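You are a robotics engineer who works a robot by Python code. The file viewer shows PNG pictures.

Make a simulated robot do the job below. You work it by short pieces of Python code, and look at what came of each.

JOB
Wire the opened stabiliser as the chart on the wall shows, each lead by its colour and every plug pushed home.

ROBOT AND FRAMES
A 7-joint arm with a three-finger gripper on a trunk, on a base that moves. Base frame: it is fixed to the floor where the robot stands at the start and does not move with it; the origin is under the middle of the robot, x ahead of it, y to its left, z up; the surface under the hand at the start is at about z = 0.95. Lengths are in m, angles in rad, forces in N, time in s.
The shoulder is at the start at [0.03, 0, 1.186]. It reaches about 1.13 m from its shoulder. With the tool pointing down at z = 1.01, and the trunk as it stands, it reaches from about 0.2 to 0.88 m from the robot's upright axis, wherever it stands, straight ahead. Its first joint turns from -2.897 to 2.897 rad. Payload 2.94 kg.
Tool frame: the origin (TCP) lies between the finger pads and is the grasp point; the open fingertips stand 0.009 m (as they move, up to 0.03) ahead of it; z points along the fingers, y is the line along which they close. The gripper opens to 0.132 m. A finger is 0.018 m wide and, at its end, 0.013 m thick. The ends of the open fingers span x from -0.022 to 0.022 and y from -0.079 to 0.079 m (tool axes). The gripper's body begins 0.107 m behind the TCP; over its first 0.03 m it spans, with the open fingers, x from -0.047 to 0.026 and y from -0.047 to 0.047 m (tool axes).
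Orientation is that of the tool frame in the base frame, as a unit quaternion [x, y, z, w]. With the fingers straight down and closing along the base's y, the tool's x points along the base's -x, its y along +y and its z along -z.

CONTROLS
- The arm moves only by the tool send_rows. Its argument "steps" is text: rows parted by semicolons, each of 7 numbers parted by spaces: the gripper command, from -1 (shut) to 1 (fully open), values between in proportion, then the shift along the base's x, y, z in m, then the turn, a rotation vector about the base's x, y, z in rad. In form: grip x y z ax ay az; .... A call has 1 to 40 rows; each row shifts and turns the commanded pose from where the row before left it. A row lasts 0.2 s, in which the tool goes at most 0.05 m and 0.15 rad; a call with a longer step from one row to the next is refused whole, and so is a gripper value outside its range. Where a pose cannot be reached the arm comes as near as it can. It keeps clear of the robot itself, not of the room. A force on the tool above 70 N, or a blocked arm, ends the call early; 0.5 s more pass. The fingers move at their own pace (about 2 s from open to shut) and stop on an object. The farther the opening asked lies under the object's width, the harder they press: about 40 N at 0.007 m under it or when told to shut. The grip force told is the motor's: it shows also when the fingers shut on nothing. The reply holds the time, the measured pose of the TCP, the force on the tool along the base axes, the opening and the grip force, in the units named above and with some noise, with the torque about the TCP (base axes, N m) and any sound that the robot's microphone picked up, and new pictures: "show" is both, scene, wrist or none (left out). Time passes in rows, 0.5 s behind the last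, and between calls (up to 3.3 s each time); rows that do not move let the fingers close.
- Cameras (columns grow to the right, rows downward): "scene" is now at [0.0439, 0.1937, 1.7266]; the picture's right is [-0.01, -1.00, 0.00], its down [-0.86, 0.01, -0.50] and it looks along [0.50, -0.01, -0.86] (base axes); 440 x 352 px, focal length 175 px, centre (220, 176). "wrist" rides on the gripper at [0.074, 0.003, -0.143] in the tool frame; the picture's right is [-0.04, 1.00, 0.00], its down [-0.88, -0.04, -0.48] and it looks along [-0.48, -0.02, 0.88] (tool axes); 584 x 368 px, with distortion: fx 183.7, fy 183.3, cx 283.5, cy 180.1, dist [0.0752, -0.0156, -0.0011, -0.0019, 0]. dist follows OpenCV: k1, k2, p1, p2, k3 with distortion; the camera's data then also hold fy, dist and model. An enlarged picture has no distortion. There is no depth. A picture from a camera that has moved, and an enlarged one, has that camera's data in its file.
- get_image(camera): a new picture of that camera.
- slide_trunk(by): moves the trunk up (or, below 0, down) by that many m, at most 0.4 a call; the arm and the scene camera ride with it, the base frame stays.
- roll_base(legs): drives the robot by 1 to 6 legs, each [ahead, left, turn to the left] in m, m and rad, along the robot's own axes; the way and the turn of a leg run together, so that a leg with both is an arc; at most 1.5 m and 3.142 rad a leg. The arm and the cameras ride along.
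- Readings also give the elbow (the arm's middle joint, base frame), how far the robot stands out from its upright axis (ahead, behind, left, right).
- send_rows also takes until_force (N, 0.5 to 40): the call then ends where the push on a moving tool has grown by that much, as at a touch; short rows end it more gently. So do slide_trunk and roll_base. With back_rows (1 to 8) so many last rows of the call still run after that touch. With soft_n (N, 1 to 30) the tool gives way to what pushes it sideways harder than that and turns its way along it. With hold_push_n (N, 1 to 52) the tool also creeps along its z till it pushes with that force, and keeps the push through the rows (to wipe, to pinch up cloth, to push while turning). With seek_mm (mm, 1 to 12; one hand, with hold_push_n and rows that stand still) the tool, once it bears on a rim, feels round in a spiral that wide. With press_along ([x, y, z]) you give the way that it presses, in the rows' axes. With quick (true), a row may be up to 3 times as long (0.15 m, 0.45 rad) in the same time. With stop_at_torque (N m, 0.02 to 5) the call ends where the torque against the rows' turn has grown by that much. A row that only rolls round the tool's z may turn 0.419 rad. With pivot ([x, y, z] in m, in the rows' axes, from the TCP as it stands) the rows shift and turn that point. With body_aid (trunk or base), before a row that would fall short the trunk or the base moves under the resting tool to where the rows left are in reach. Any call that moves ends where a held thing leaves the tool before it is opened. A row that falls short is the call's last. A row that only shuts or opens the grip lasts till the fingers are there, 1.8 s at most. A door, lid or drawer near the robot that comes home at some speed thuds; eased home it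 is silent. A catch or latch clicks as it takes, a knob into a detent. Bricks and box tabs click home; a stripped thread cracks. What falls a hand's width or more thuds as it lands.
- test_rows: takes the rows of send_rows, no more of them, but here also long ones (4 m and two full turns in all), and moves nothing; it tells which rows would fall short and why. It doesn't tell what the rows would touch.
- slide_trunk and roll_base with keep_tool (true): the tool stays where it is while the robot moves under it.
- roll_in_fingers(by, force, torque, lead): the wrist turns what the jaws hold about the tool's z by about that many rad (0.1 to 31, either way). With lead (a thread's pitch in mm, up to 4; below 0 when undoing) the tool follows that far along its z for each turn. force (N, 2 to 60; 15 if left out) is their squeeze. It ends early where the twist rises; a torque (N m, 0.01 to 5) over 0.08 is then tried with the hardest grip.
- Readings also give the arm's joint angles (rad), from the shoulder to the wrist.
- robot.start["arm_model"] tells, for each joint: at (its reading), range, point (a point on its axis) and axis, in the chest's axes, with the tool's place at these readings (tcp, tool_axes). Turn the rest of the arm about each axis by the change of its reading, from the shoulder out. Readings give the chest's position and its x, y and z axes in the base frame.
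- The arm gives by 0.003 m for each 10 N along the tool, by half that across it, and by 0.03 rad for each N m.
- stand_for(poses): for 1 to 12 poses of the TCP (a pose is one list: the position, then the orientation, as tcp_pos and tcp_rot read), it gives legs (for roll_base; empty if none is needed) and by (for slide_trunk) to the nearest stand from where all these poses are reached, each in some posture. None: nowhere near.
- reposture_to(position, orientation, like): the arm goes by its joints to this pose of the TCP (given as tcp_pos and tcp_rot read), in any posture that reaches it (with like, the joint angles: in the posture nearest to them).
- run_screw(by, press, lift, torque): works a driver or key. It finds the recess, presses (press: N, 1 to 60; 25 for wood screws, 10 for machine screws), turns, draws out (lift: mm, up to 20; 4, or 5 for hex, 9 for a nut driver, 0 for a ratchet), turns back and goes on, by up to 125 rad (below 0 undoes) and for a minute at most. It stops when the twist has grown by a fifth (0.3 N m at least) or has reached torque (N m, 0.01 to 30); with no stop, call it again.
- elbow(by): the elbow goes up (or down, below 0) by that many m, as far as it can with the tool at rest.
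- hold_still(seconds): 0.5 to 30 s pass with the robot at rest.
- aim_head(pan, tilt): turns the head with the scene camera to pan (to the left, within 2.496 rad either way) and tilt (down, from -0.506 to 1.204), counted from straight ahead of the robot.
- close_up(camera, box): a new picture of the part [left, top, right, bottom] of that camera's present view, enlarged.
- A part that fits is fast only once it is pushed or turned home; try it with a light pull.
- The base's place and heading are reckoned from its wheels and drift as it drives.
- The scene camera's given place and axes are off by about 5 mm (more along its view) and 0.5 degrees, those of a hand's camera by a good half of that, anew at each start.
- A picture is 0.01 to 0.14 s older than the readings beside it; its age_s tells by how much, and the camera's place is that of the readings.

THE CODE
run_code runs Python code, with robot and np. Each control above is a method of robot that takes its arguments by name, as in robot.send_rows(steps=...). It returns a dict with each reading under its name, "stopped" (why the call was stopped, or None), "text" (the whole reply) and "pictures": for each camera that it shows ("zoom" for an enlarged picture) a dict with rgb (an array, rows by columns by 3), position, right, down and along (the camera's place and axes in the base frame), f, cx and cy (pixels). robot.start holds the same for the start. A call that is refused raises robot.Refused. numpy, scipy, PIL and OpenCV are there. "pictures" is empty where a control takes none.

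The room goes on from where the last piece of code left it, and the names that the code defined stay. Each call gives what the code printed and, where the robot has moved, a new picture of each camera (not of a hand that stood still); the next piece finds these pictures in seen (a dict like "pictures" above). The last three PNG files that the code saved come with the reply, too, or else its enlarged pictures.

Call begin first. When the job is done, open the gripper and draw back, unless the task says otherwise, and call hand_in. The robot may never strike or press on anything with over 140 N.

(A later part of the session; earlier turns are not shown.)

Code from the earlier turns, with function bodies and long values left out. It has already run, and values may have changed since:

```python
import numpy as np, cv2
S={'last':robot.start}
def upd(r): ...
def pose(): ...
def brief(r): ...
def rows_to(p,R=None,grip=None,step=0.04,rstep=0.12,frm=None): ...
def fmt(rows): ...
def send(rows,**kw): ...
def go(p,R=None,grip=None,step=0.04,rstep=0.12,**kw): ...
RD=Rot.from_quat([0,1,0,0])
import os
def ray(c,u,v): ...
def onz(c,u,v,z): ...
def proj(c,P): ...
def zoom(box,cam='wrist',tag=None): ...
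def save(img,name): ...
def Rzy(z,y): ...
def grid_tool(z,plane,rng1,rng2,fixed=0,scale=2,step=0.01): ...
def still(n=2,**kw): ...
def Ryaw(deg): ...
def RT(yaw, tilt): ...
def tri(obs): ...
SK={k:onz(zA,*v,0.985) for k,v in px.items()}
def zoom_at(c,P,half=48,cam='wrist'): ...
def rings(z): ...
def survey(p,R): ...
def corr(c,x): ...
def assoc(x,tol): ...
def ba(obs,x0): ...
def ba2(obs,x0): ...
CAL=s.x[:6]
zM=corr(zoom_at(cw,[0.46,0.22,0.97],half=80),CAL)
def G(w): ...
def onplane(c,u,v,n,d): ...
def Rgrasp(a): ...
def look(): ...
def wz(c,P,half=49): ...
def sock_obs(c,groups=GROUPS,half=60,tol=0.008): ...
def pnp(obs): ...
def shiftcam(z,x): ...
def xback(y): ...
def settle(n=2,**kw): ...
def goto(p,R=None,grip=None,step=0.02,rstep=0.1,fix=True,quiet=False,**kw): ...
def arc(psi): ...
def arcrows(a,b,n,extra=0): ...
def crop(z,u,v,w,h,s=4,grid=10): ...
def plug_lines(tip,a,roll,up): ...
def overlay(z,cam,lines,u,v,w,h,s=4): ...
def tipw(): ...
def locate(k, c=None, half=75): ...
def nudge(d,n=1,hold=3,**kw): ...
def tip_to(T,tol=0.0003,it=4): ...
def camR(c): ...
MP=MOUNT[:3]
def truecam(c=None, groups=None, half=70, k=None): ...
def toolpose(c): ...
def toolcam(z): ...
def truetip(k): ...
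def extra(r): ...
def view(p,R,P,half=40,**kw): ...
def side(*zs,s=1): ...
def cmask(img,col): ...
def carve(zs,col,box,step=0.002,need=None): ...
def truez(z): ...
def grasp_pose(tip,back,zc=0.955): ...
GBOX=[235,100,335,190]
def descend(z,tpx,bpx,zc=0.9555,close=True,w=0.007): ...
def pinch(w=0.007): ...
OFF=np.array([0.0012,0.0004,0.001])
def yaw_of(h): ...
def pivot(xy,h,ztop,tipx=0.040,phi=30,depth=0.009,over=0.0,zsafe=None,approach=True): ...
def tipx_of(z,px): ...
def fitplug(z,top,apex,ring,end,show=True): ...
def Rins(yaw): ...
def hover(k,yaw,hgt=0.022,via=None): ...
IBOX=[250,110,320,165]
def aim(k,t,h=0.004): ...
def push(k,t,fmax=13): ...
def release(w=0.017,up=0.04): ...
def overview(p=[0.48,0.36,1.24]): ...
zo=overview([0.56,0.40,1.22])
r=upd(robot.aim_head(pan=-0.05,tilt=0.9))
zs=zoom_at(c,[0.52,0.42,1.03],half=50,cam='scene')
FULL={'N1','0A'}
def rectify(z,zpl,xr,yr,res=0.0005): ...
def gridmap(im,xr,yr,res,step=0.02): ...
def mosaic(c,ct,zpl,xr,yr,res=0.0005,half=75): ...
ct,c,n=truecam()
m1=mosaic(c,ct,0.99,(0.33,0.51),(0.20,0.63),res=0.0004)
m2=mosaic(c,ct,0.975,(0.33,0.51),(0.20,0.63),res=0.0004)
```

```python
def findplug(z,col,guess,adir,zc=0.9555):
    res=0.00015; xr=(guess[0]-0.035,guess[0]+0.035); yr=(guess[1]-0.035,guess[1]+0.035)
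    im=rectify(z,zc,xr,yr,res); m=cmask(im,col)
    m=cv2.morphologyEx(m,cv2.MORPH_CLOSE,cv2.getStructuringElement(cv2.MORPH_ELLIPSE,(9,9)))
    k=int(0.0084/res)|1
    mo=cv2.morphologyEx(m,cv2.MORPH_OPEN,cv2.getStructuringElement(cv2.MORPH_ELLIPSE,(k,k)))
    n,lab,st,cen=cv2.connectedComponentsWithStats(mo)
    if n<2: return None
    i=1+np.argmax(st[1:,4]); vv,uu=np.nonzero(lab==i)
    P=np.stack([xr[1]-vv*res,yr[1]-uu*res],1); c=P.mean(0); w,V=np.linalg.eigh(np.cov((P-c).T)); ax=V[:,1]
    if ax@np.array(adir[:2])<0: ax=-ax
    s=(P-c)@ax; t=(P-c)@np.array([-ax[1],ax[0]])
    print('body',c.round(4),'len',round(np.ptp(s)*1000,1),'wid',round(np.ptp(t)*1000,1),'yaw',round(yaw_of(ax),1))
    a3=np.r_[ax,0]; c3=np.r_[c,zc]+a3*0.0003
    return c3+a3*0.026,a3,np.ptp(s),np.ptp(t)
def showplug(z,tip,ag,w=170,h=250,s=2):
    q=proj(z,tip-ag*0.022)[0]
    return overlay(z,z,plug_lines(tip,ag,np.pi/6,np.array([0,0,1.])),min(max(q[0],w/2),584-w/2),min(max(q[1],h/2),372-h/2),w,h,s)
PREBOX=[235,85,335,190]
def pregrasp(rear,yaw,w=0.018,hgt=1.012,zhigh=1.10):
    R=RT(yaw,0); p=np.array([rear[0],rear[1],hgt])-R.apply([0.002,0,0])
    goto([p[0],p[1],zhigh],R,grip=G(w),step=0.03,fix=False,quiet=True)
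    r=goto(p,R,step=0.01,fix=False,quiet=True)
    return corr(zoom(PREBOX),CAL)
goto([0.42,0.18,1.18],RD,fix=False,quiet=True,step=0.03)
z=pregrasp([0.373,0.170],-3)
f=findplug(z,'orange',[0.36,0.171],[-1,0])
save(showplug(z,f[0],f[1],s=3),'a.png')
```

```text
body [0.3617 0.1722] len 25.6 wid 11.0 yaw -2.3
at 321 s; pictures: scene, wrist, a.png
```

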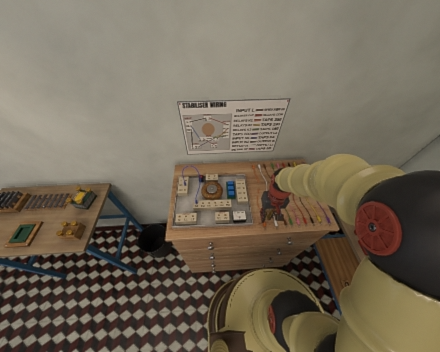

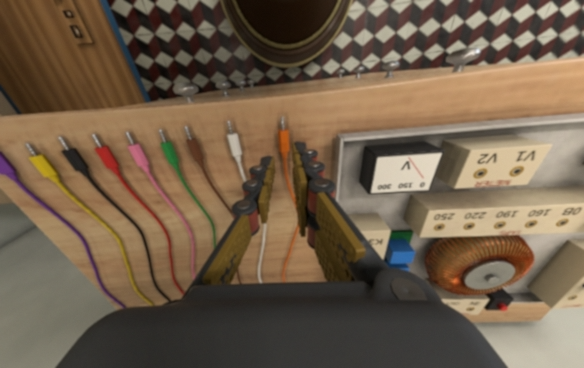

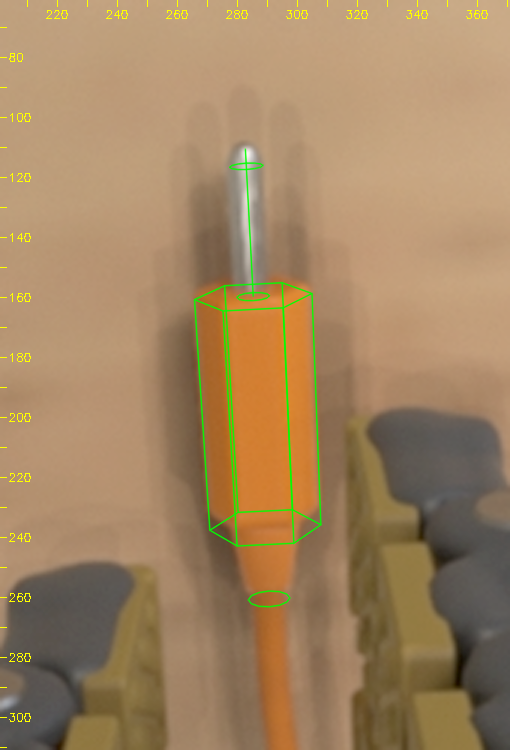

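```python
for zz_ in (0.985,0.99,0.995): print(zz_,onz(zM,392,69,zz_).round(4),onz(zM,551,67,zz_).round(4))
def grab(z,f,zc=0.9555,close=True):
    tip,ag=f[0]+f[1]*0.0004,f[1]
    q=proj(z,[tip,tip-ag*0.046])
    return descend(z,q[0],q[1],zc,close)
za,zb2=grab(z,f)
def held(zb,col):
    # pin tip's x in the tool frame, from the body seen in the hand
    tc=toolcam(zb); tc=dict(tc)
    M=np.diag([-1,1,-1.])
    for k in('position','right','down','along'): tc[k]=M@tc[k]
    f=findplug(tc,col,[-0.014,-0.001],[-1,0],zc=-0.0245)
    return -f[0][0]+0.0004
tx=held(zb2,'orange'); print(tx)
save(np.hstack([crop(za,280,190,200,260,2),crop(zb2,280,190,200,260,2)]),'a.png')
```

```text
0.985 [0.4146 0.2564 0.985 ] [0.4162 0.3157 0.985 ]
0.99 [0.4144 0.2554 0.99  ] [0.4159 0.3136 0.99  ]
0.995 [0.4141 0.2544 0.995 ] [0.4156 0.3115 0.995 ]
len 0.046 d [ 0.0002  0.0011 -0.0325] rv [-0.003  0.004  0.014]
touch True [0.3748, 0.1716, 0.9794]
t 328.8 pos [0.3747, 0.1719, 0.9987] rot [0.022, 1.0, 0.001, -0.001] F [-0.3, 0.3, 1.6] T [-0.02, 0.01, -0.02] w 0.0117 ff 19.5 stop None
body [-0.0141 -0.0008] len 25.7 wid 11.5 yaw -0.6
0.040837615322945144
at 329 s; pictures: scene, wrist, a.png
```

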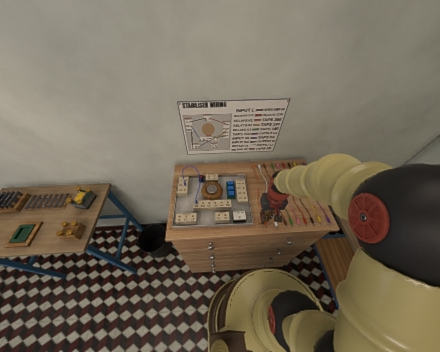

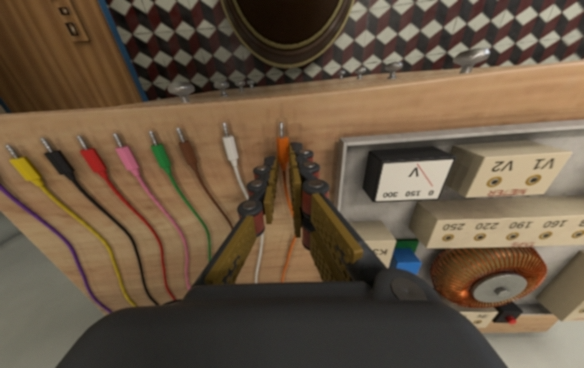

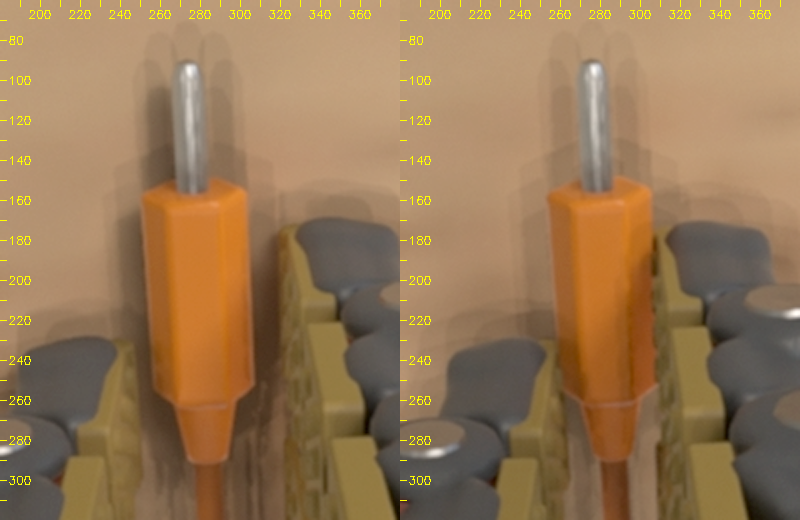

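```python
goto([0.40,0.19,1.08],RT(0,-10),step=0.012,fix=False,quiet=True)
HX=[-1,-0.0165]
zp=pivot([0.4185,0.289],HX,0.986,tipx=tx,depth=0.008,over=3)
save(crop(zp,258,170,110,200),'a.png')
```

```text
end of arc [1.64, -0.17, 0.38] 0.0101 15.9
t 344.3 pos [0.4164, 0.2905, 1.0698] rot [-0.011, 0.966, 0.004, 0.259] F [0.0, -0.2, 0.2] T [0.01, 0.0, 0.03] w 0.0101 ff 15.9 stop None
at 344 s; pictures: scene, wrist, a.png
```

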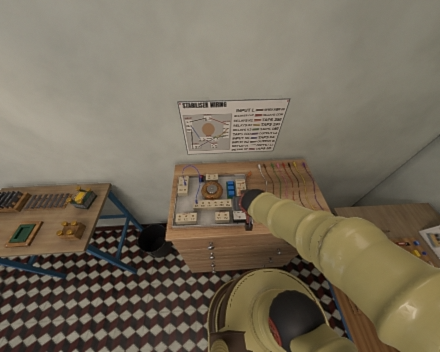

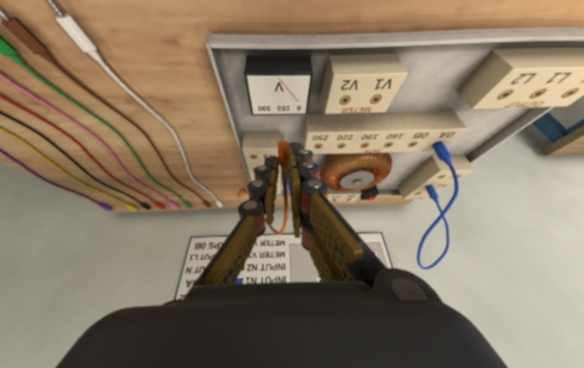

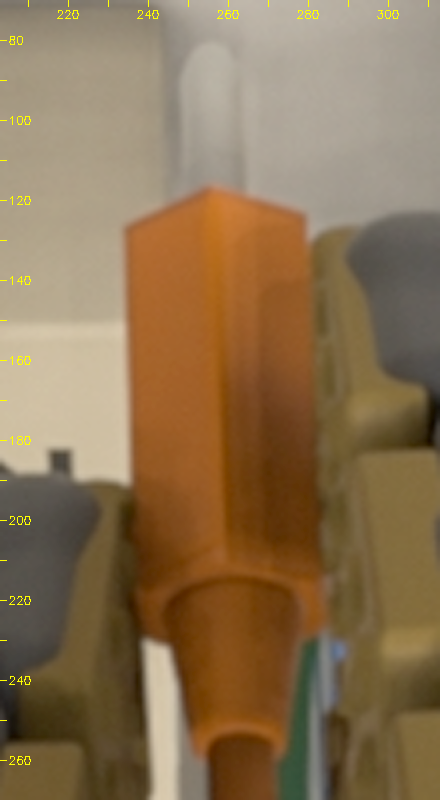

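```python
TIP,a=fitplug(zp,(255.5,80),(256,116),(261.5,225),(263,258))
def tipgo(T,R,**kw):
    kw.setdefault('step',0.012);kw.setdefault('rstep',0.08);kw.setdefault('fix',False);kw.setdefault('quiet',True)
    return goto(np.array(T,float)+OFF-R.apply(TIP),R,**kw)
tipgo([0.53,0.21,1.15],Rins(-10))
tipgo([0.54,0.22,1.30],Rins(-45))
tipgo([0.50,0.24,1.30],Rins(-70))
upd(robot.hold_still(seconds=2))
c=look(); r=upd(robot.aim_head(pan=-0.15,tilt=0.85)); cs=r['pictures']['scene']
zs=zoom_at(cs,[0.52,0.17,1.17],half=60,cam='scene')
zw=wz(c,[0.52,0.15,1.1],100)
save(np.hstack([crop(zs,220,176,440,352,2,grid=20),crop(zw,292,176,584,352,2,grid=20)]),'a.png')
```

```text
pinch [ 5.7 -0.7 24.7] alpha [33.9 -1.2] tip [24.6 -1.4 52.9] res [-0.   0.5 -0.9 -0.  -0.1 -0.   0.6  0.2  0.2]
at 358 s; pictures: scene, wrist
```

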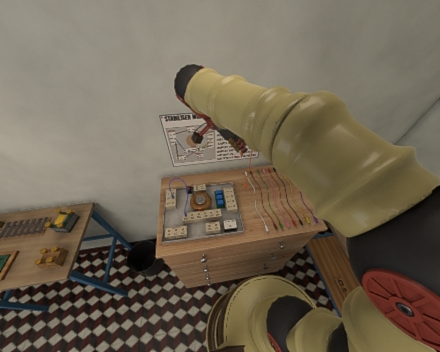

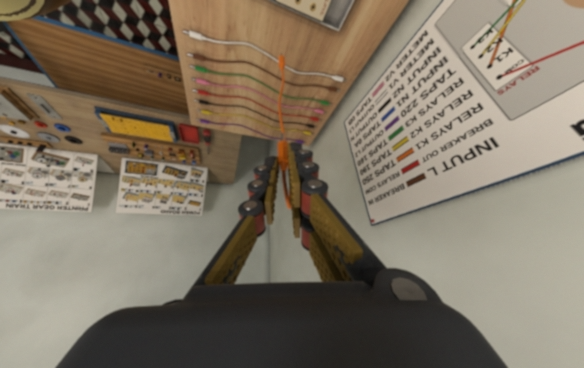

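```python
print(os.path.getsize('a.png'))
def hanging(col,zs,zw,box):
    pts=carve([zs,zw],col,box,0.002)
    if len(pts)==0: return None
    lo=pts[:,2].min(); m=pts[:,2]<lo+0.026
    return pts[m].mean(0),lo
p,R=pose(); T=p+R.apply(TIP)
print(T,hanging('orange',zs,zw,[(0.45,0.62),(0.05,0.28),(0.97,1.2)]))
save(np.hstack([crop(zs,220,176,440,352,1,grid=25),crop(zw,292,176,584,352,1,grid=25)]),'b.png')
```

```text
1340564
[0.5012255  0.24144431 1.30052808] (array([0.55326316, 0.11863158, 1.04221053]), np.float64(1.03))
at 358 s; pictures: b.png
```

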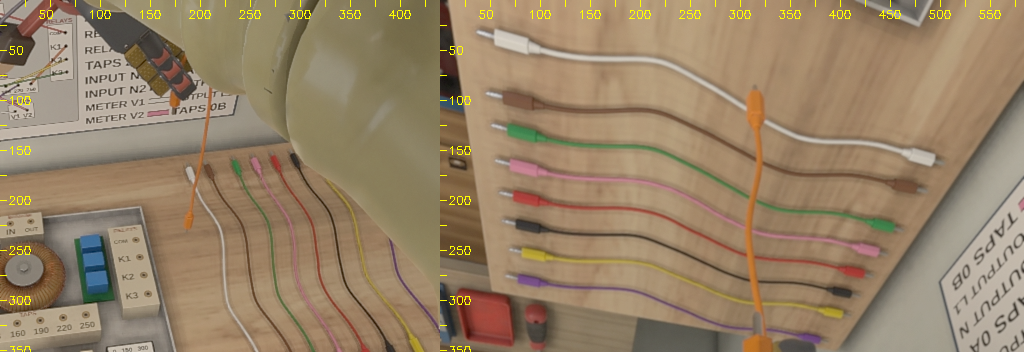

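```python
def layB(tipB,yaw,out=0.133,drop=0.284,zs=0.95):
    # hang the free plug over tipB, touch, then topple it with its tail towards the hand
    R=Rins(yaw); h=Ryaw(yaw).apply([-1,0,0]); T=np.array([tipB[0],tipB[1],zs+drop])+h*out
    tipgo(T+[0,0,0.05],R,step=0.008); upd(robot.hold_still(seconds=1.5))
    tipgo(T+[0,0,0.004],R,step=0.005)
    tipgo(T+h*0.012+[0,0,-0.008],R,step=0.003)
    tipgo(T+h*0.045+[0,0,-0.05],R,step=0.005)
    return T+h*0.045+[0,0,-0.05]
T=layB([0.455,0.146],-90)
zl=corr(zoom([200,20,370,170]),CAL)
tipgo([0.462,0.335,1.10],Rins(-75),step=0.008)
t,z,zw=hover('250',-45)
def pic(*ims):
    H=max(i.shape[0] for i in ims); out=np.hstack([np.pad(i,((0,H-i.shape[0]),(0,0),(0,0))) for i in ims]); 
    if out.shape[1]>1900: out=cv2.resize(out,None,fx=1900/out.shape[1],fy=1900/out.shape[1],interpolation=cv2.INTER_AREA)
    save(out,'a.png')
pic(zl['rgb'],crop(z,258,170,110,186,2),zw['rgb'])
```

```text
t 377.2 pos [0.4602, 0.3422, 1.0692] rot [0.368, 0.883, -0.102, 0.273] F [0.0, 0.3, -0.5] T [-0.01, 0.02, -0.01] w 0.0101 ff 16.1 stop None
  true tip 6 [ 1.57 -0.45 20.79] axis [ 0.003  0.003 -1.   ]
at 378 s; pictures: scene, wrist, a.png
```

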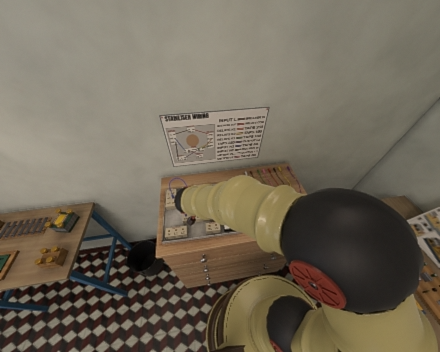

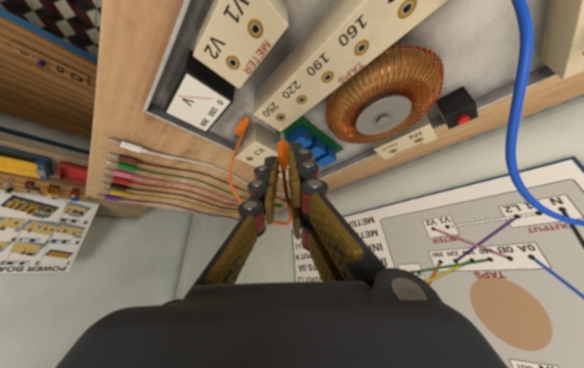

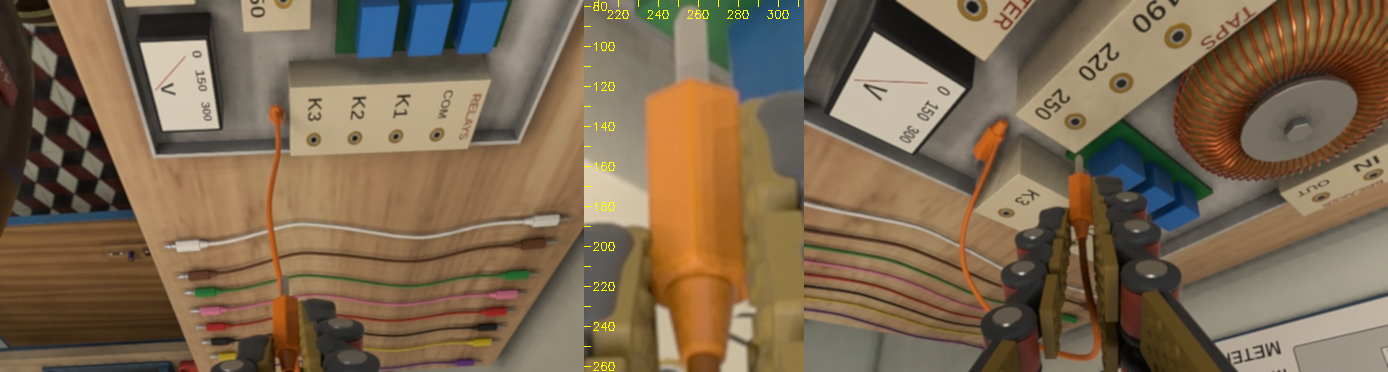

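```python
print(zs['position'],onz(zs,189,220,0.95),onz(zs,189,220,1.04),onz(zs,175,100,1.32))
print('zl',zl['position'],onz(zl,277,112,0.96),onz(zl,277,112,1.0),onz(zl,277,112,1.05), onz(zl,313,139,0.99))
print('now',tri([(zl,(277,108)),(zw,(198,125))]),onz(zw,198,125,0.96),onz(zw,198,125,1.0),onz(zw,180,160,0.96))
c=look(); z5=wz(c,onz(zw,190,140,0.97),35)
pic(z5['rgb'])
```

```text
[0.041  0.3982 1.7412] [0.62518793 0.15747091 0.95      ] [0.55873582 0.18485414 1.04      ] [0.49943094 0.24649714 1.32      ]
zl [0.4611173  0.47316457 1.31564159] [0.45674667 0.25176488 0.96      ] [0.45723824 0.27666631 1.        ] [0.45785272 0.30779311 1.05      ] [0.48218635 0.24912279 0.99      ]
now [0.46106077 0.25933971 0.94654712] [0.4557485  0.28487935 0.96      ] [0.43586167 0.31872841 1.        ] [0.46359757 0.25197846 0.96      ]
at 378 s; pictures: scene, wrist, a.png
```

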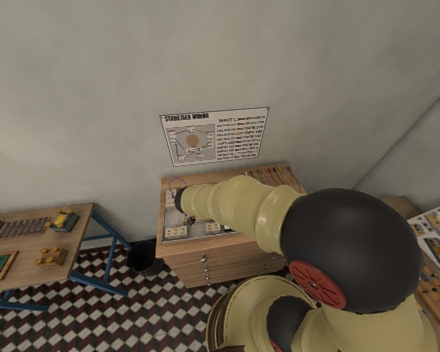

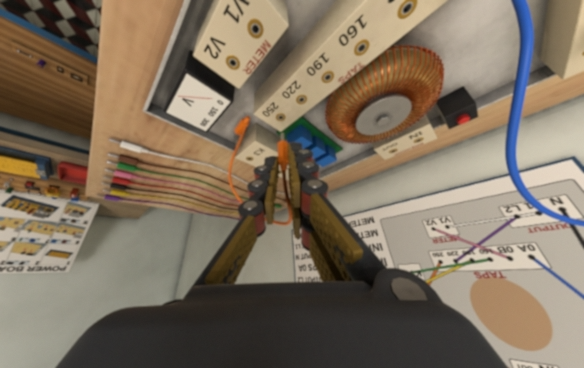

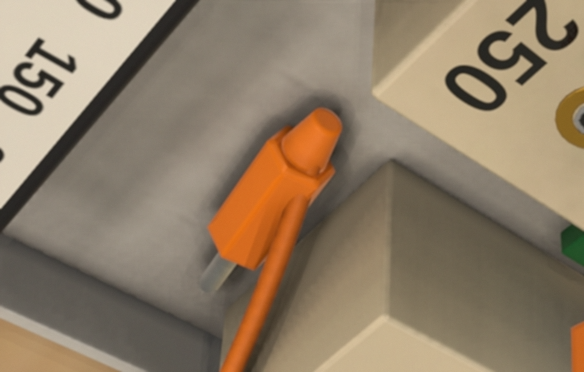

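```python
tipgo([0.462,0.335,1.12],Rins(-60),step=0.008)
tipgo([0.457,0.325,1.19],Rins(-90),step=0.008)
tipgo([0.457,0.32,1.27],Rins(-90),step=0.008)
tipgo([0.455,0.205,1.27],Rins(-90),step=0.006)
upd(robot.hold_still(seconds=2))
c=look(); r=upd(robot.aim_head(pan=-0.15,tilt=0.85)); cs=r['pictures']['scene']
p,R=pose(); T=p+R.apply(TIP); Bg=T+[0,-0.057,-0.215]
zs=zoom_at(cs,Bg,half=37,cam='scene')
zw=wz(c,Bg,49)
print(T,proj(zs,Bg),proj(zw,Bg))
pic(crop(zs,220,176,440,352,1,grid=25),crop(zw,292,176,584,352,1,grid=25))
```

```text
[0.45651956 0.20624311 1.27171907] [[219.27942292 173.66337709]] [[294.4341465  181.04616478]]
at 395 s; pictures: scene, wrist, a.png
```

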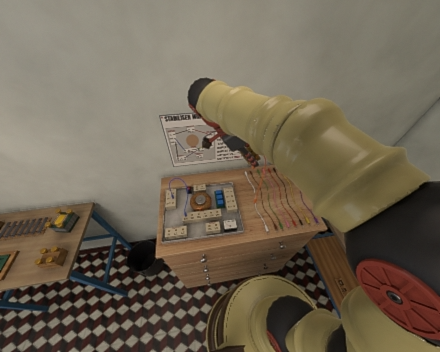

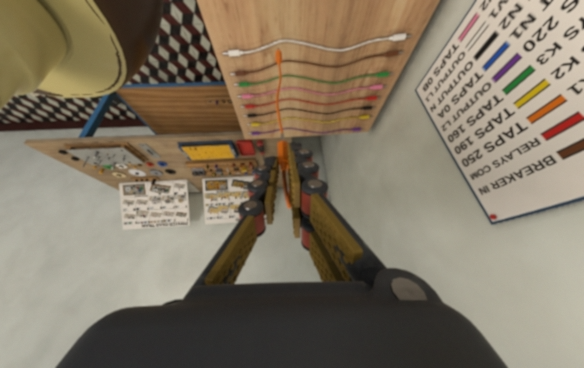

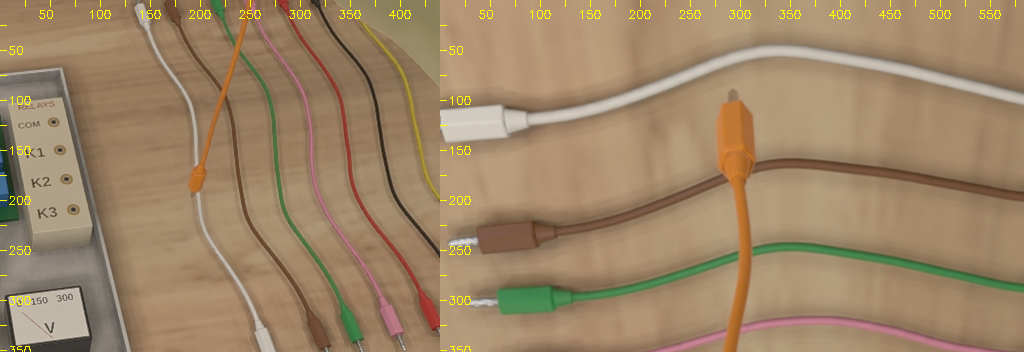

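```python
B=tri([(zs,(197,181)),(zw,(295,130))]); print(B,B-T,proj(zs,B),proj(zw,B))
OUT_=-(B-T)[1]; DROP=-(B-T)[2]+0.026; print(OUT_,DROP,(B-T)[0])
def layB(tipB,k,out=None,drop=None,zs=0.95):
    out=out or OUT_; drop=drop or DROP
    h=np.r_[SK[k][:2]-np.array(tipB),0]; dist=np.linalg.norm(h); h/=dist; yaw=yaw_of(h); print('lay yaw',yaw,'dist',dist)
    R=Rins(yaw); T=np.array([tipB[0],tipB[1],zs+drop])+h*out
    tipgo(T+[0,0,0.07],R,step=0.008); upd(robot.hold_still(seconds=1.5))
    tipgo(T+[0,0,0.004],R,step=0.005)
    tipgo(T+h*0.015+[0,0,-0.008],R,step=0.003)
    tipgo(T+h*0.065+[0,0,-0.045],R,step=0.005)
    zl=corr(zoom([200,10,370,170]),CAL)
    tipgo(np.r_[SK[k][:2],1.09],R,step=0.008)
    return yaw,zl
yaw,zl=layB([0.597,0.152],'250')
t,z,zw=hover('250',-50)
pic(zl['rgb'],crop(z,258,170,110,186,2),zw['rgb'])
```

```text
[0.4568057  0.1643229  1.05208946] [ 0.00028614 -0.04192021 -0.2196296 ] [[199.57378414 179.11459841]] [[292.03419364 120.46972481]]
0.04192021186637793 0.24562960404439968 0.0002861422572325023
lay yaw -54.30618670548626 dist 0.22561030278684374
t 418.5 pos [0.461, 0.3423, 1.0713] rot [0.408, 0.865, -0.112, 0.27] F [-0.2, -0.2, -1.0] T [0.03, 0.01, 0.01] w 0.0101 ff 15.0 stop None
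  true tip 6 [ 2.89  0.99 22.17] axis [ 0.009  0.006 -1.   ]
at 419 s; pictures: scene, wrist, a.png
```

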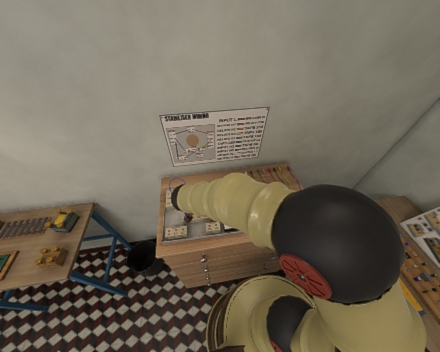

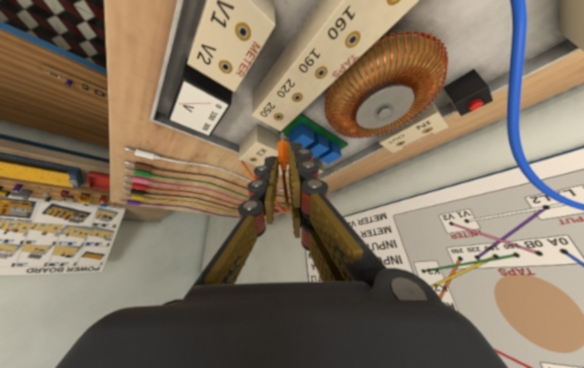

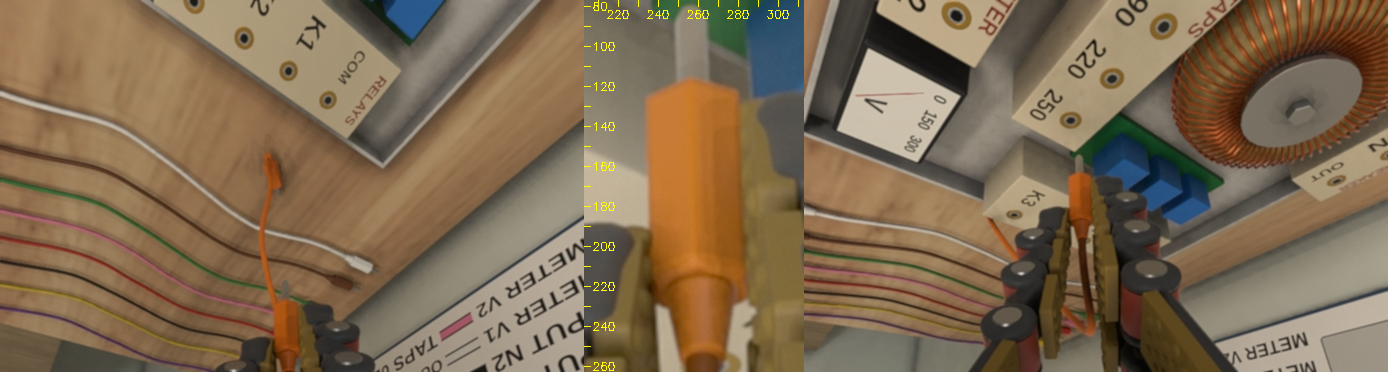

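```python
def finish(k,t,w=0.017):
    t=aim(k,t)
    ok,zs=push(k,t); print('HOME' if ok else 'NOT HOME')
    ims=[crop(z,275,215,110,186,2) for z in zs[-2:]]
    if ok:
        z=release(w); ims.append(crop(z,258,170,110,186,2)); FULL.add(k)
    return ok,ims
def retreat(dz=0.13,lean=0.25):
    p,R=pose(); h=R.apply([1,0,0]);h[2]=0;h/=np.linalg.norm(h)
    n=int(np.ceil(dz/0.012)); r=send([[S['grip'],*(h*lean*dz/n+[0,0,dz/n]),0,0,0]]*n,until_force=4); r2=still(2)
    print('retreat',r['stopped'],r2['tcp_pos'],extra(r)); return r['stopped'] is None
ok,ims=finish('250',t)
if ok and retreat(0.13,0.1):
    goto([0.54,0.22,1.20],RT(30,0),fix=False,quiet=True,step=0.02)
    vb=view([0.58,0.17,1.17],RT(110,0),[0.58,0.18,0.96],70); ims.append(vb['rgb'])
pic(*ims)
```

```text
true tip 6 [-1.14 -0.49  3.31] axis [ 0.008  0.006 -1.   ]
  true tip 6 [-0.23 -0.11  4.15] axis [ 0.009  0.005 -1.   ]
  depth -2.7 [-0.11, 0.17, 0.59] stopped in row 8: the force on the tool changed by as much as was asked; the commanded pose now lies on the row's line, as far along as the tool got
NOT IN
NOT HOME
at 425 s; pictures: scene, wrist, a.png
```

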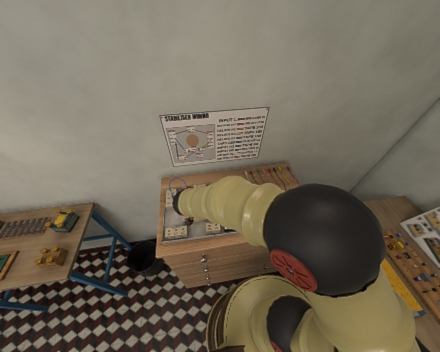

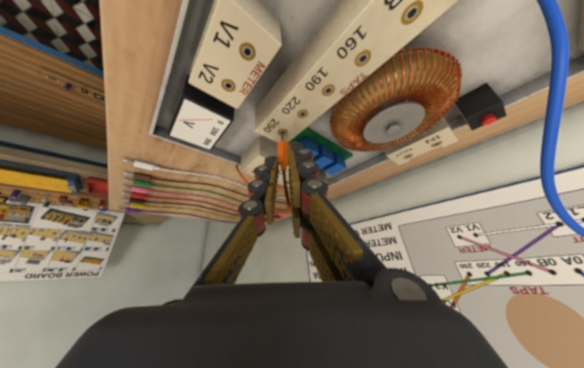

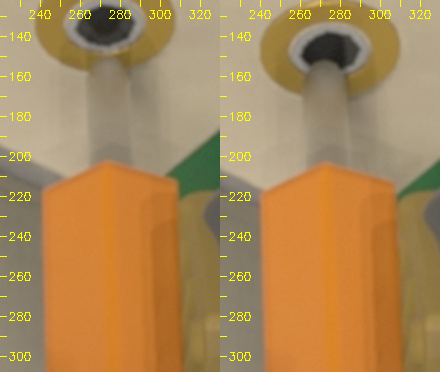

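```python
t=truetip('250'); print(S['last']['text'])
z=corr(zoom(IBOX),CAL)
ct,c,n=truecam(k='250'); x=np.r_[ct['position']-c['position'],(camR(ct)*camR(c).inv()).as_rotvec()]
zt=shiftcam(corr(zoom(IBOX),CAL),x); print(proj(zt,[SK['250'],t]))
pic(crop(z,275,170,130,130,5))
```

```text
true tip 6 [-0.69  0.04  1.63] axis [ 0.007  0.006 -1.   ]
time_s: 425.8
tcp_pos: [0.4583, 0.3437, 1.0509]
tcp_rot: [0.407, 0.865, -0.111, 0.271]
ft_force: [-0.2, -1.1, 0.7]
mean force: [-0.18, -0.12, 1.07]
ft_torque: [-0.04, 0.01, 0.01]
grip_width: 0.0101
finger_force: 15.8
joint angles: [-0.607, -0.272, 0.908, 1.784, -0.846, 0.831, 2.107]
elbow: [0.1035, 0.278, 1.5582]
joints allow a turn about the tool's z of: [1.047, -5.236]
trunk travel left (down, up): [-0.25, 0.29]
robot x, y, heading: [-0.0155, 0.2204, -0.003]
stands out: [0.507, 0.274, 0.296, 0.27]
chest position: [-0.0131, 0.2207, 1.185]
chest axes: [[1.0, -0.0039, -0.0026], [0.0039, 1.0, -0.0021], [0.0026, 0.0021, 1.0]]
head pan, tilt: [-0.15, 0.852]
[[275.09523303 146.98345881]
 [272.16686367 153.13962652]]
at 426 s; pictures: scene, wrist, a.png
```

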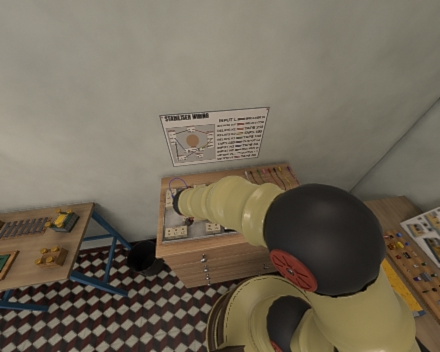

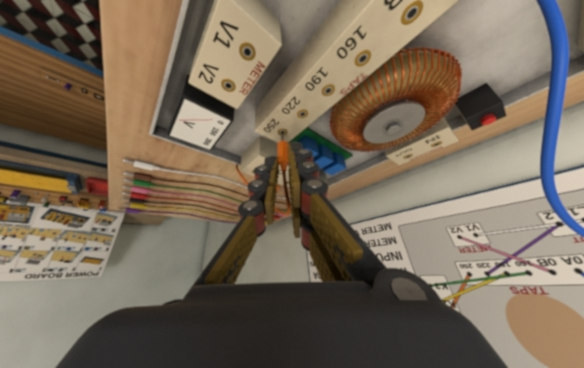

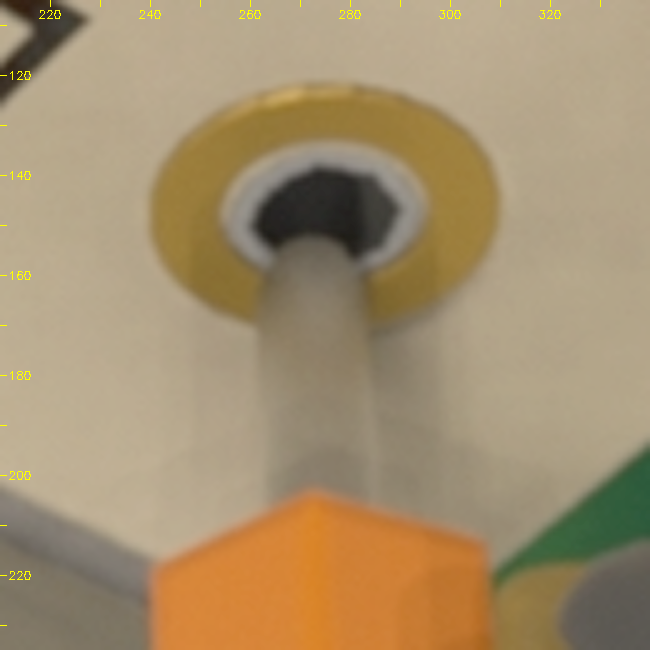

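```python
def fixdepth(k,hreal=0.0):
    global TIP
    ct,c,n=truecam(k=k); p,R=toolpose(ct); t=p+R.apply(TIP); ray_=(TIP-MP)/np.linalg.norm(TIP-MP)
    s=(t[2]-0.99-hreal)/(-R.apply(ray_)[2]); s=np.clip(s,-0.004,0.004); TIP=TIP+ray_*s; print('  depth fix',round(s*1000,1),(TIP*1000).round(1))
fixdepth('250')
nudge([0,0,0.004],n=2); t=truetip('250')
ok,ims=finish('250',t)
if ok and retreat(0.13,0.1):
    goto([0.54,0.22,1.20],RT(30,0),fix=False,quiet=True,step=0.02)
    vb=view([0.58,0.17,1.17],RT(110,0),[0.58,0.18,0.96],70); ims.append(vb['rgb'])
pic(*ims)
```

```text
depth fix 2.4 [24.  -1.5 55.2]
  true tip 5 [ 1.16 -1.94  3.93] axis [ 0.007  0.007 -1.   ]
  true tip 7 [-0.02 -0.06  4.12] axis [ 0.008  0.006 -1.   ]
  depth 5.6 [-0.6, -1.53, 3.72] None
  depth 8.4 [-0.65, -0.9, 6.12] []
  depth 8.9 [-1.02, -1.21, 8.6] []
  depth 11.8 [-0.26, -0.8, 8.69] []
  depth 13.5 [-0.21, -0.49, 7.54] ['heard: snap']
  depth 14.0 [-0.84, -1.15, 12.11] []
HOME
t 443.7 pos [0.4581, 0.3437, 1.0759] rot [0.408, 0.866, -0.111, 0.268] F [-0.5, -0.3, -1.8] T [-0.01, -0.02, 0.01] w 0.0172 ff 0.1 stop None
[]
retreat None [0.4509, 0.3537, 1.2066] []
at 458 s; pictures: scene, wrist, a.png
```

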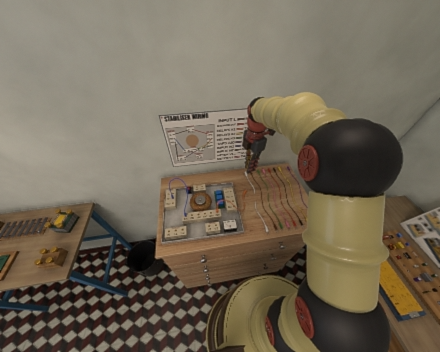

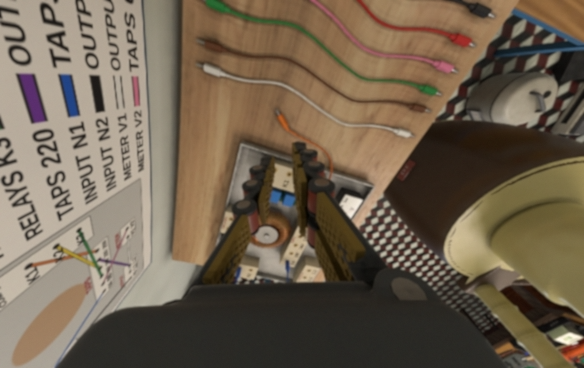

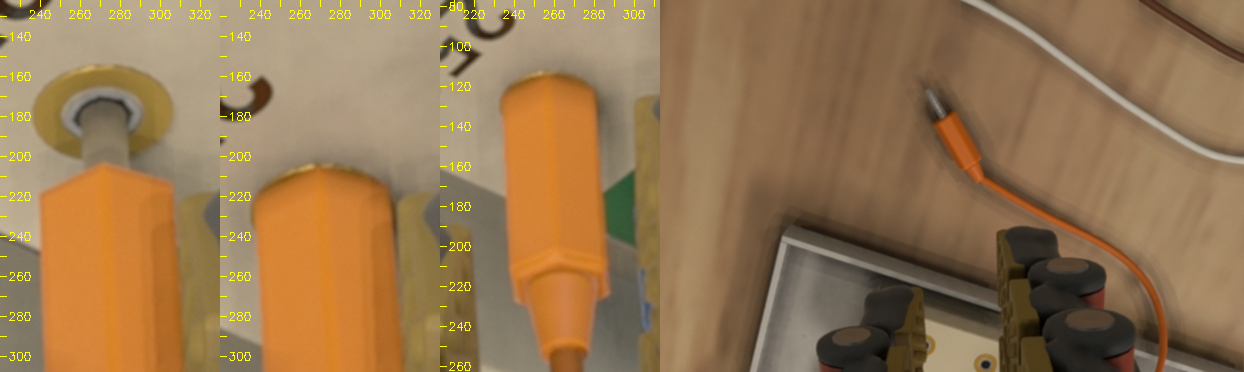

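```python
def rough(z,tpx,bpx,zc=0.9555):
    tip=onz(z,*tpx,zc); back=onz(z,*bpx,zc); ag=(tip-back)/np.linalg.norm(tip-back)
    print('tip',tip.round(4),'len',round(np.linalg.norm(tip-back),4),'yaw',round(yaw_of(ag),1)); return tip-ag*0.038,yaw_of(ag),ag
rear,yw,ag=rough(vb,(267,90),(320,178))
z=pregrasp(rear,yw,w=0.028,zhigh=1.14)
f=findplug(z,'orange',rear+ag*0.012,ag)
pic(showplug(z,f[0],f[1],w=240,h=300,s=2))
```

```text
tip [0.6017 0.1455 0.9555] len 0.0442 yaw 139.7
body [0.5832 0.1616] len 24.9 wid 11.0 yaw 138.5
at 463 s; pictures: scene, wrist, a.png
```

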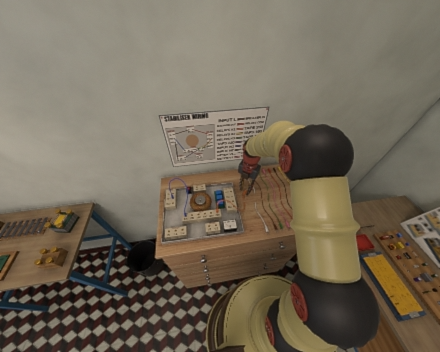

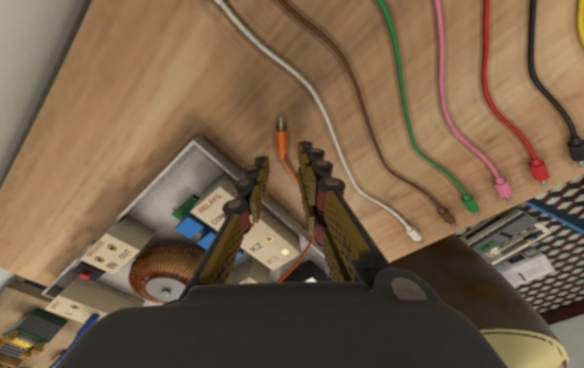

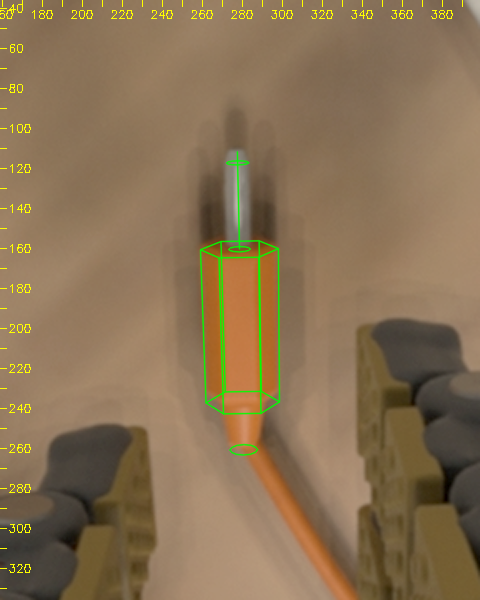

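```python
def pinch(w=0.007):
    if S['last']['grip_width']<0.022: send([[S['grip'],0,0,0.0004,0,0,0]])
    r=send([[G(w),0,0,0,0,0,0]]*3)
    r=nudge([0,0,0.02],n=5); brief(r)
    return corr(zoom(GBOX),CAL)
send([[G(0.033),0,0,0,0,0,0]]*2)
za,zb2=grab(z,f)
ims=[crop(za,280,190,240,260,2)]
if zb2: tx=held(zb2,'orange'); print(tx); ims.append(crop(zb2,280,190,200,260,2))
pic(*ims)
```

```text
len 0.046 d [ 0.0011  0.0018 -0.0338] rv [-0.001  0.002 -0.022]
touch True [0.5721, 0.172, 0.9793]
t 472.2 pos [0.5739, 0.1719, 1.0004] rot [0.936, -0.353, -0.002, -0.002] F [-0.5, 0.2, -0.3] T [-0.02, 0.0, 0.0] w 0.0114 ff 20.0 stop None
body [-0.017  -0.0008] len 18.0 wid 11.6 yaw -0.1
0.04369442327678791
at 472 s; pictures: scene, wrist, a.png
```

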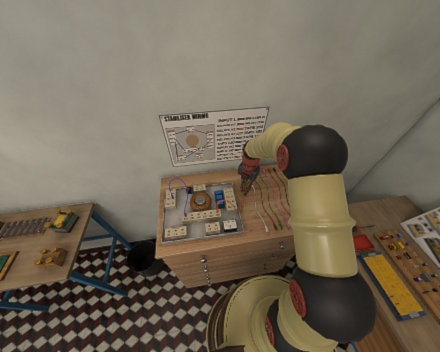

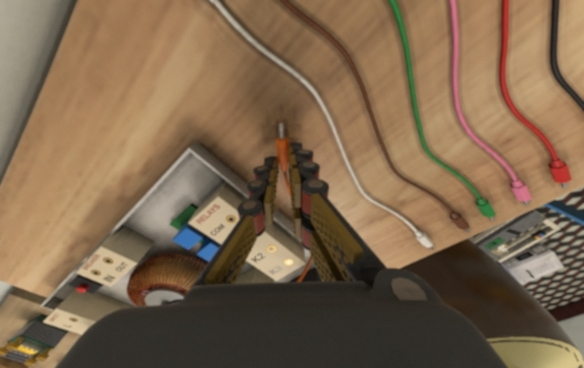

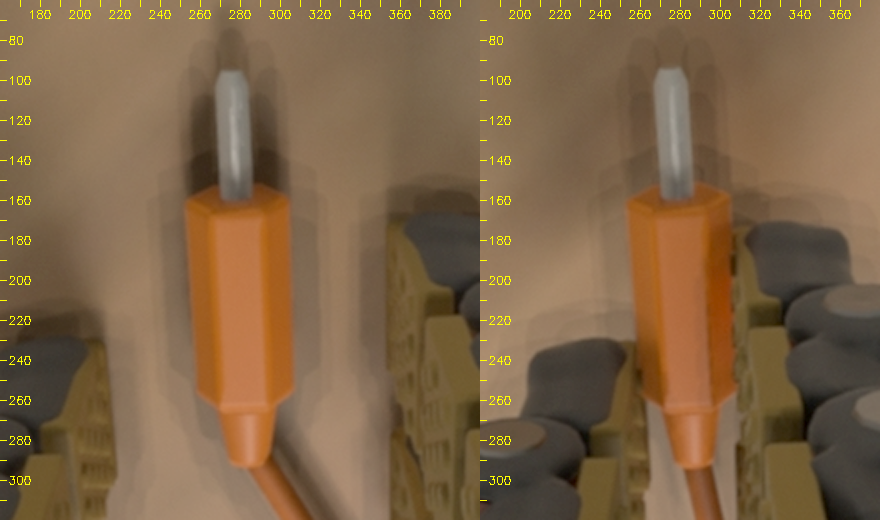

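```python
tx=tipx_of(zb2,(275.5,92)); print(tx)
goto([0.55,0.19,1.10],RT(100,0),step=0.012,fix=False,quiet=True)
goto([0.49,0.25,1.11],RT(30,-15),step=0.012,fix=False,quiet=True)
zp=pivot([0.4185,0.287],HX,0.986,tipx=tx,depth=0.008,over=7)
pic(crop(zp,258,170,110,200))
```

```text
0.040503972703529796
end of arc [2.54, 0.15, 0.95] 0.01 16.8
t 491.0 pos [0.4142, 0.2887, 1.0686] rot [-0.004, 0.966, 0.0, 0.259] F [-0.4, -0.5, 0.1] T [-0.01, 0.03, 0.0] w 0.01 ff 16.8 stop None
at 491 s; pictures: scene, wrist, a.png
```

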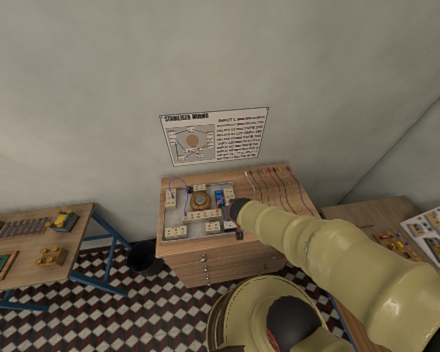

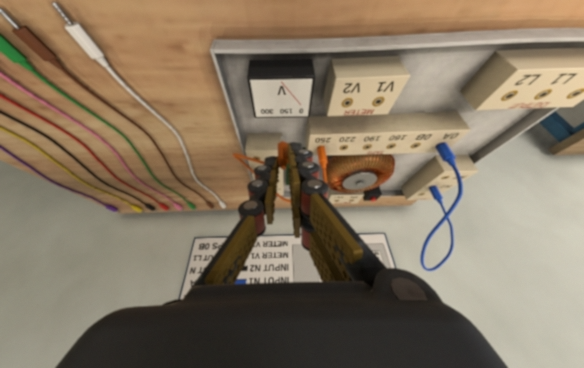

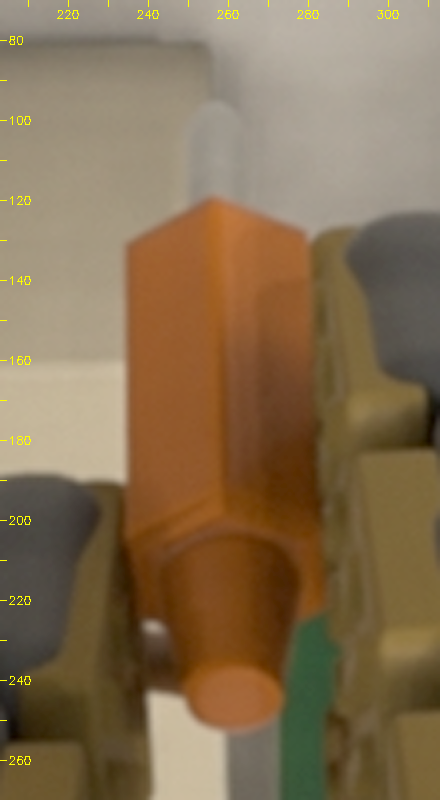

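```python
TIP,a=fitplug(zp,(256.5,95),(256.5,119),(260.5,217),(261.5,244.5))
tipgo([0.46,0.26,1.12],Rins(20))
tipgo([0.54,0.17,1.17],Rins(85))
c=look(); z1=corr(zoom([190,100,390,290]),CAL)
t,z,zw=hover('K1',90)
r=upd(robot.aim_head(pan=-0.15,tilt=0.95)); cs=r['pictures']['scene']
zs=zoom_at(cs,[0.5,0.27,1.05],half=45,cam='scene')
pic(z1['rgb'],crop(z,258,170,110,186,2),zw['rgb'],zs['rgb'])
```

```text
pinch [ 7.1 -0.8 24.6] alpha [22.7 -0.9] tip [20.2 -1.4 56. ] res [-0.   0.5 -0.7 -0.  -0.5  0.   0.8  0.1  0.1]
t 505.6 pos [0.5447, 0.2442, 1.0724] rot [-0.691, 0.696, 0.144, 0.133] F [0.0, -0.9, -1.0] T [0.02, 0.02, -0.03] w 0.01 ff 16.6 stop None
  true tip 2 [ 1.94 -1.27 21.97] axis [-0.001 -0.001 -1.   ]
at 507 s; pictures: scene, wrist, a.png
```

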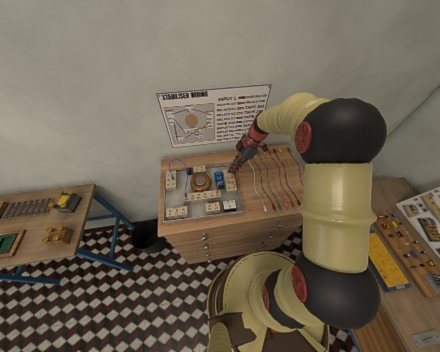

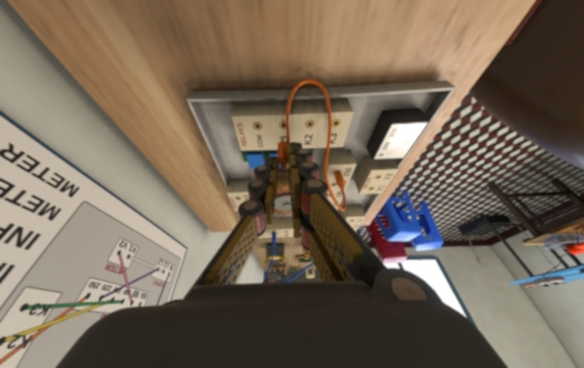

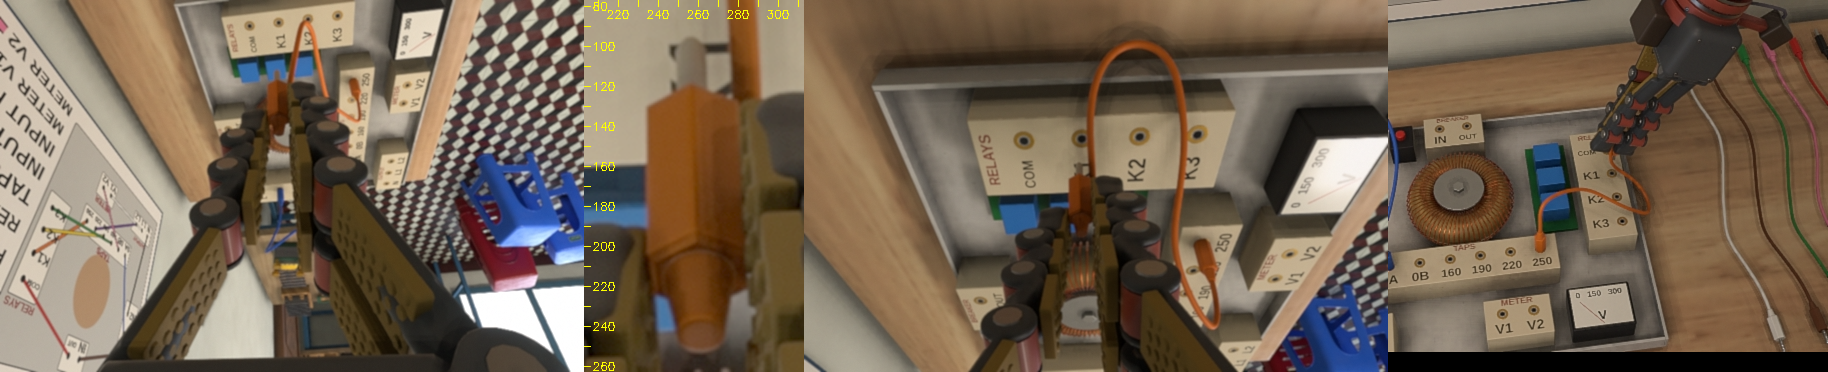

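```python
tipgo([0.55,0.23,1.07],Rins(90))
tipgo([0.62,0.16,1.07],Rins(120),step=0.008)
r=tipgo([0.645,0.13,1.03],Rins(128),step=0.004,until_force=2.5)
r=tipgo([0.645,0.13,0.985],Rins(128),step=0.004,until_force=2.5)
z1=corr(zoom([190,100,390,290]),CAL)
r=upd(robot.aim_head(pan=-0.15,tilt=0.95)); cs=r['pictures']['scene']
zs=zoom_at(cs,[0.56,0.23,1.03],half=45,cam='scene')
pic(z1['rgb'],zs['rgb'])
```

```text
at 521 s; pictures: scene, wrist, a.png
```

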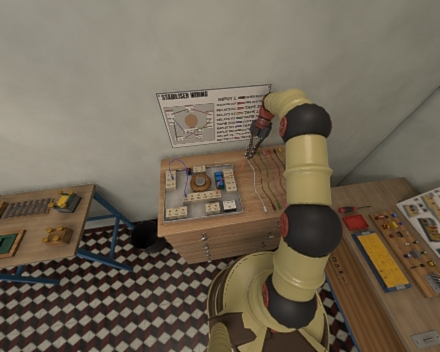

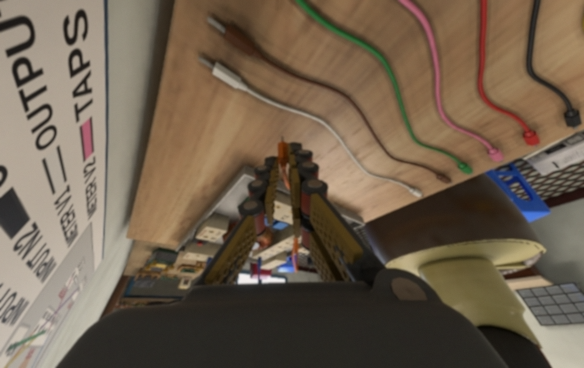

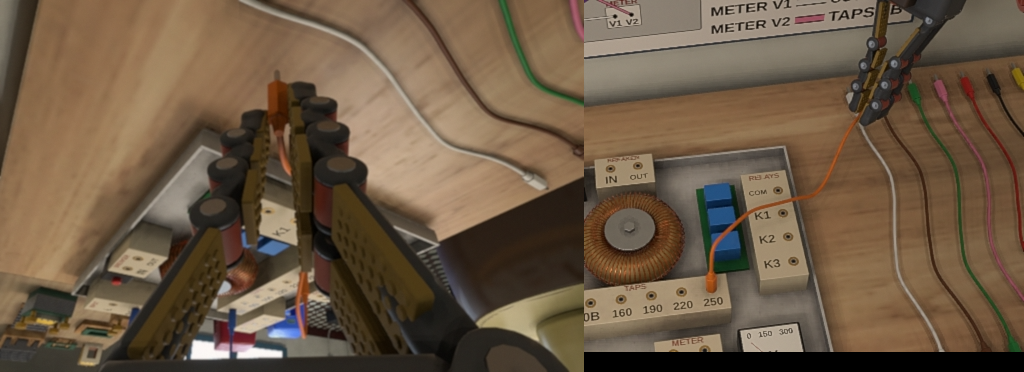

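```python
r=tipgo([0.645,0.15,0.958],Rins(105),step=0.004,until_force=2.5)
r=tipgo([0.62,0.19,0.958],Rins(80),step=0.004,until_force=2.5)
def sv(P=[0.54,0.27,1.03],half=45,pan=-0.15,tilt=0.95):
    r=upd(robot.aim_head(pan=pan,tilt=tilt)); return zoom_at(r['pictures']['scene'],P,half=half,cam='scene')
s1=sv()
r=tipgo([0.58,0.195,0.962],Rins(65),step=0.004,until_force=2.5)
s2=sv()
z1=corr(zoom([190,100,390,290]),CAL)
pic(s1['rgb'],s2['rgb'],z1['rgb'])
```

```text
at 533 s; pictures: scene, wrist, a.png
```

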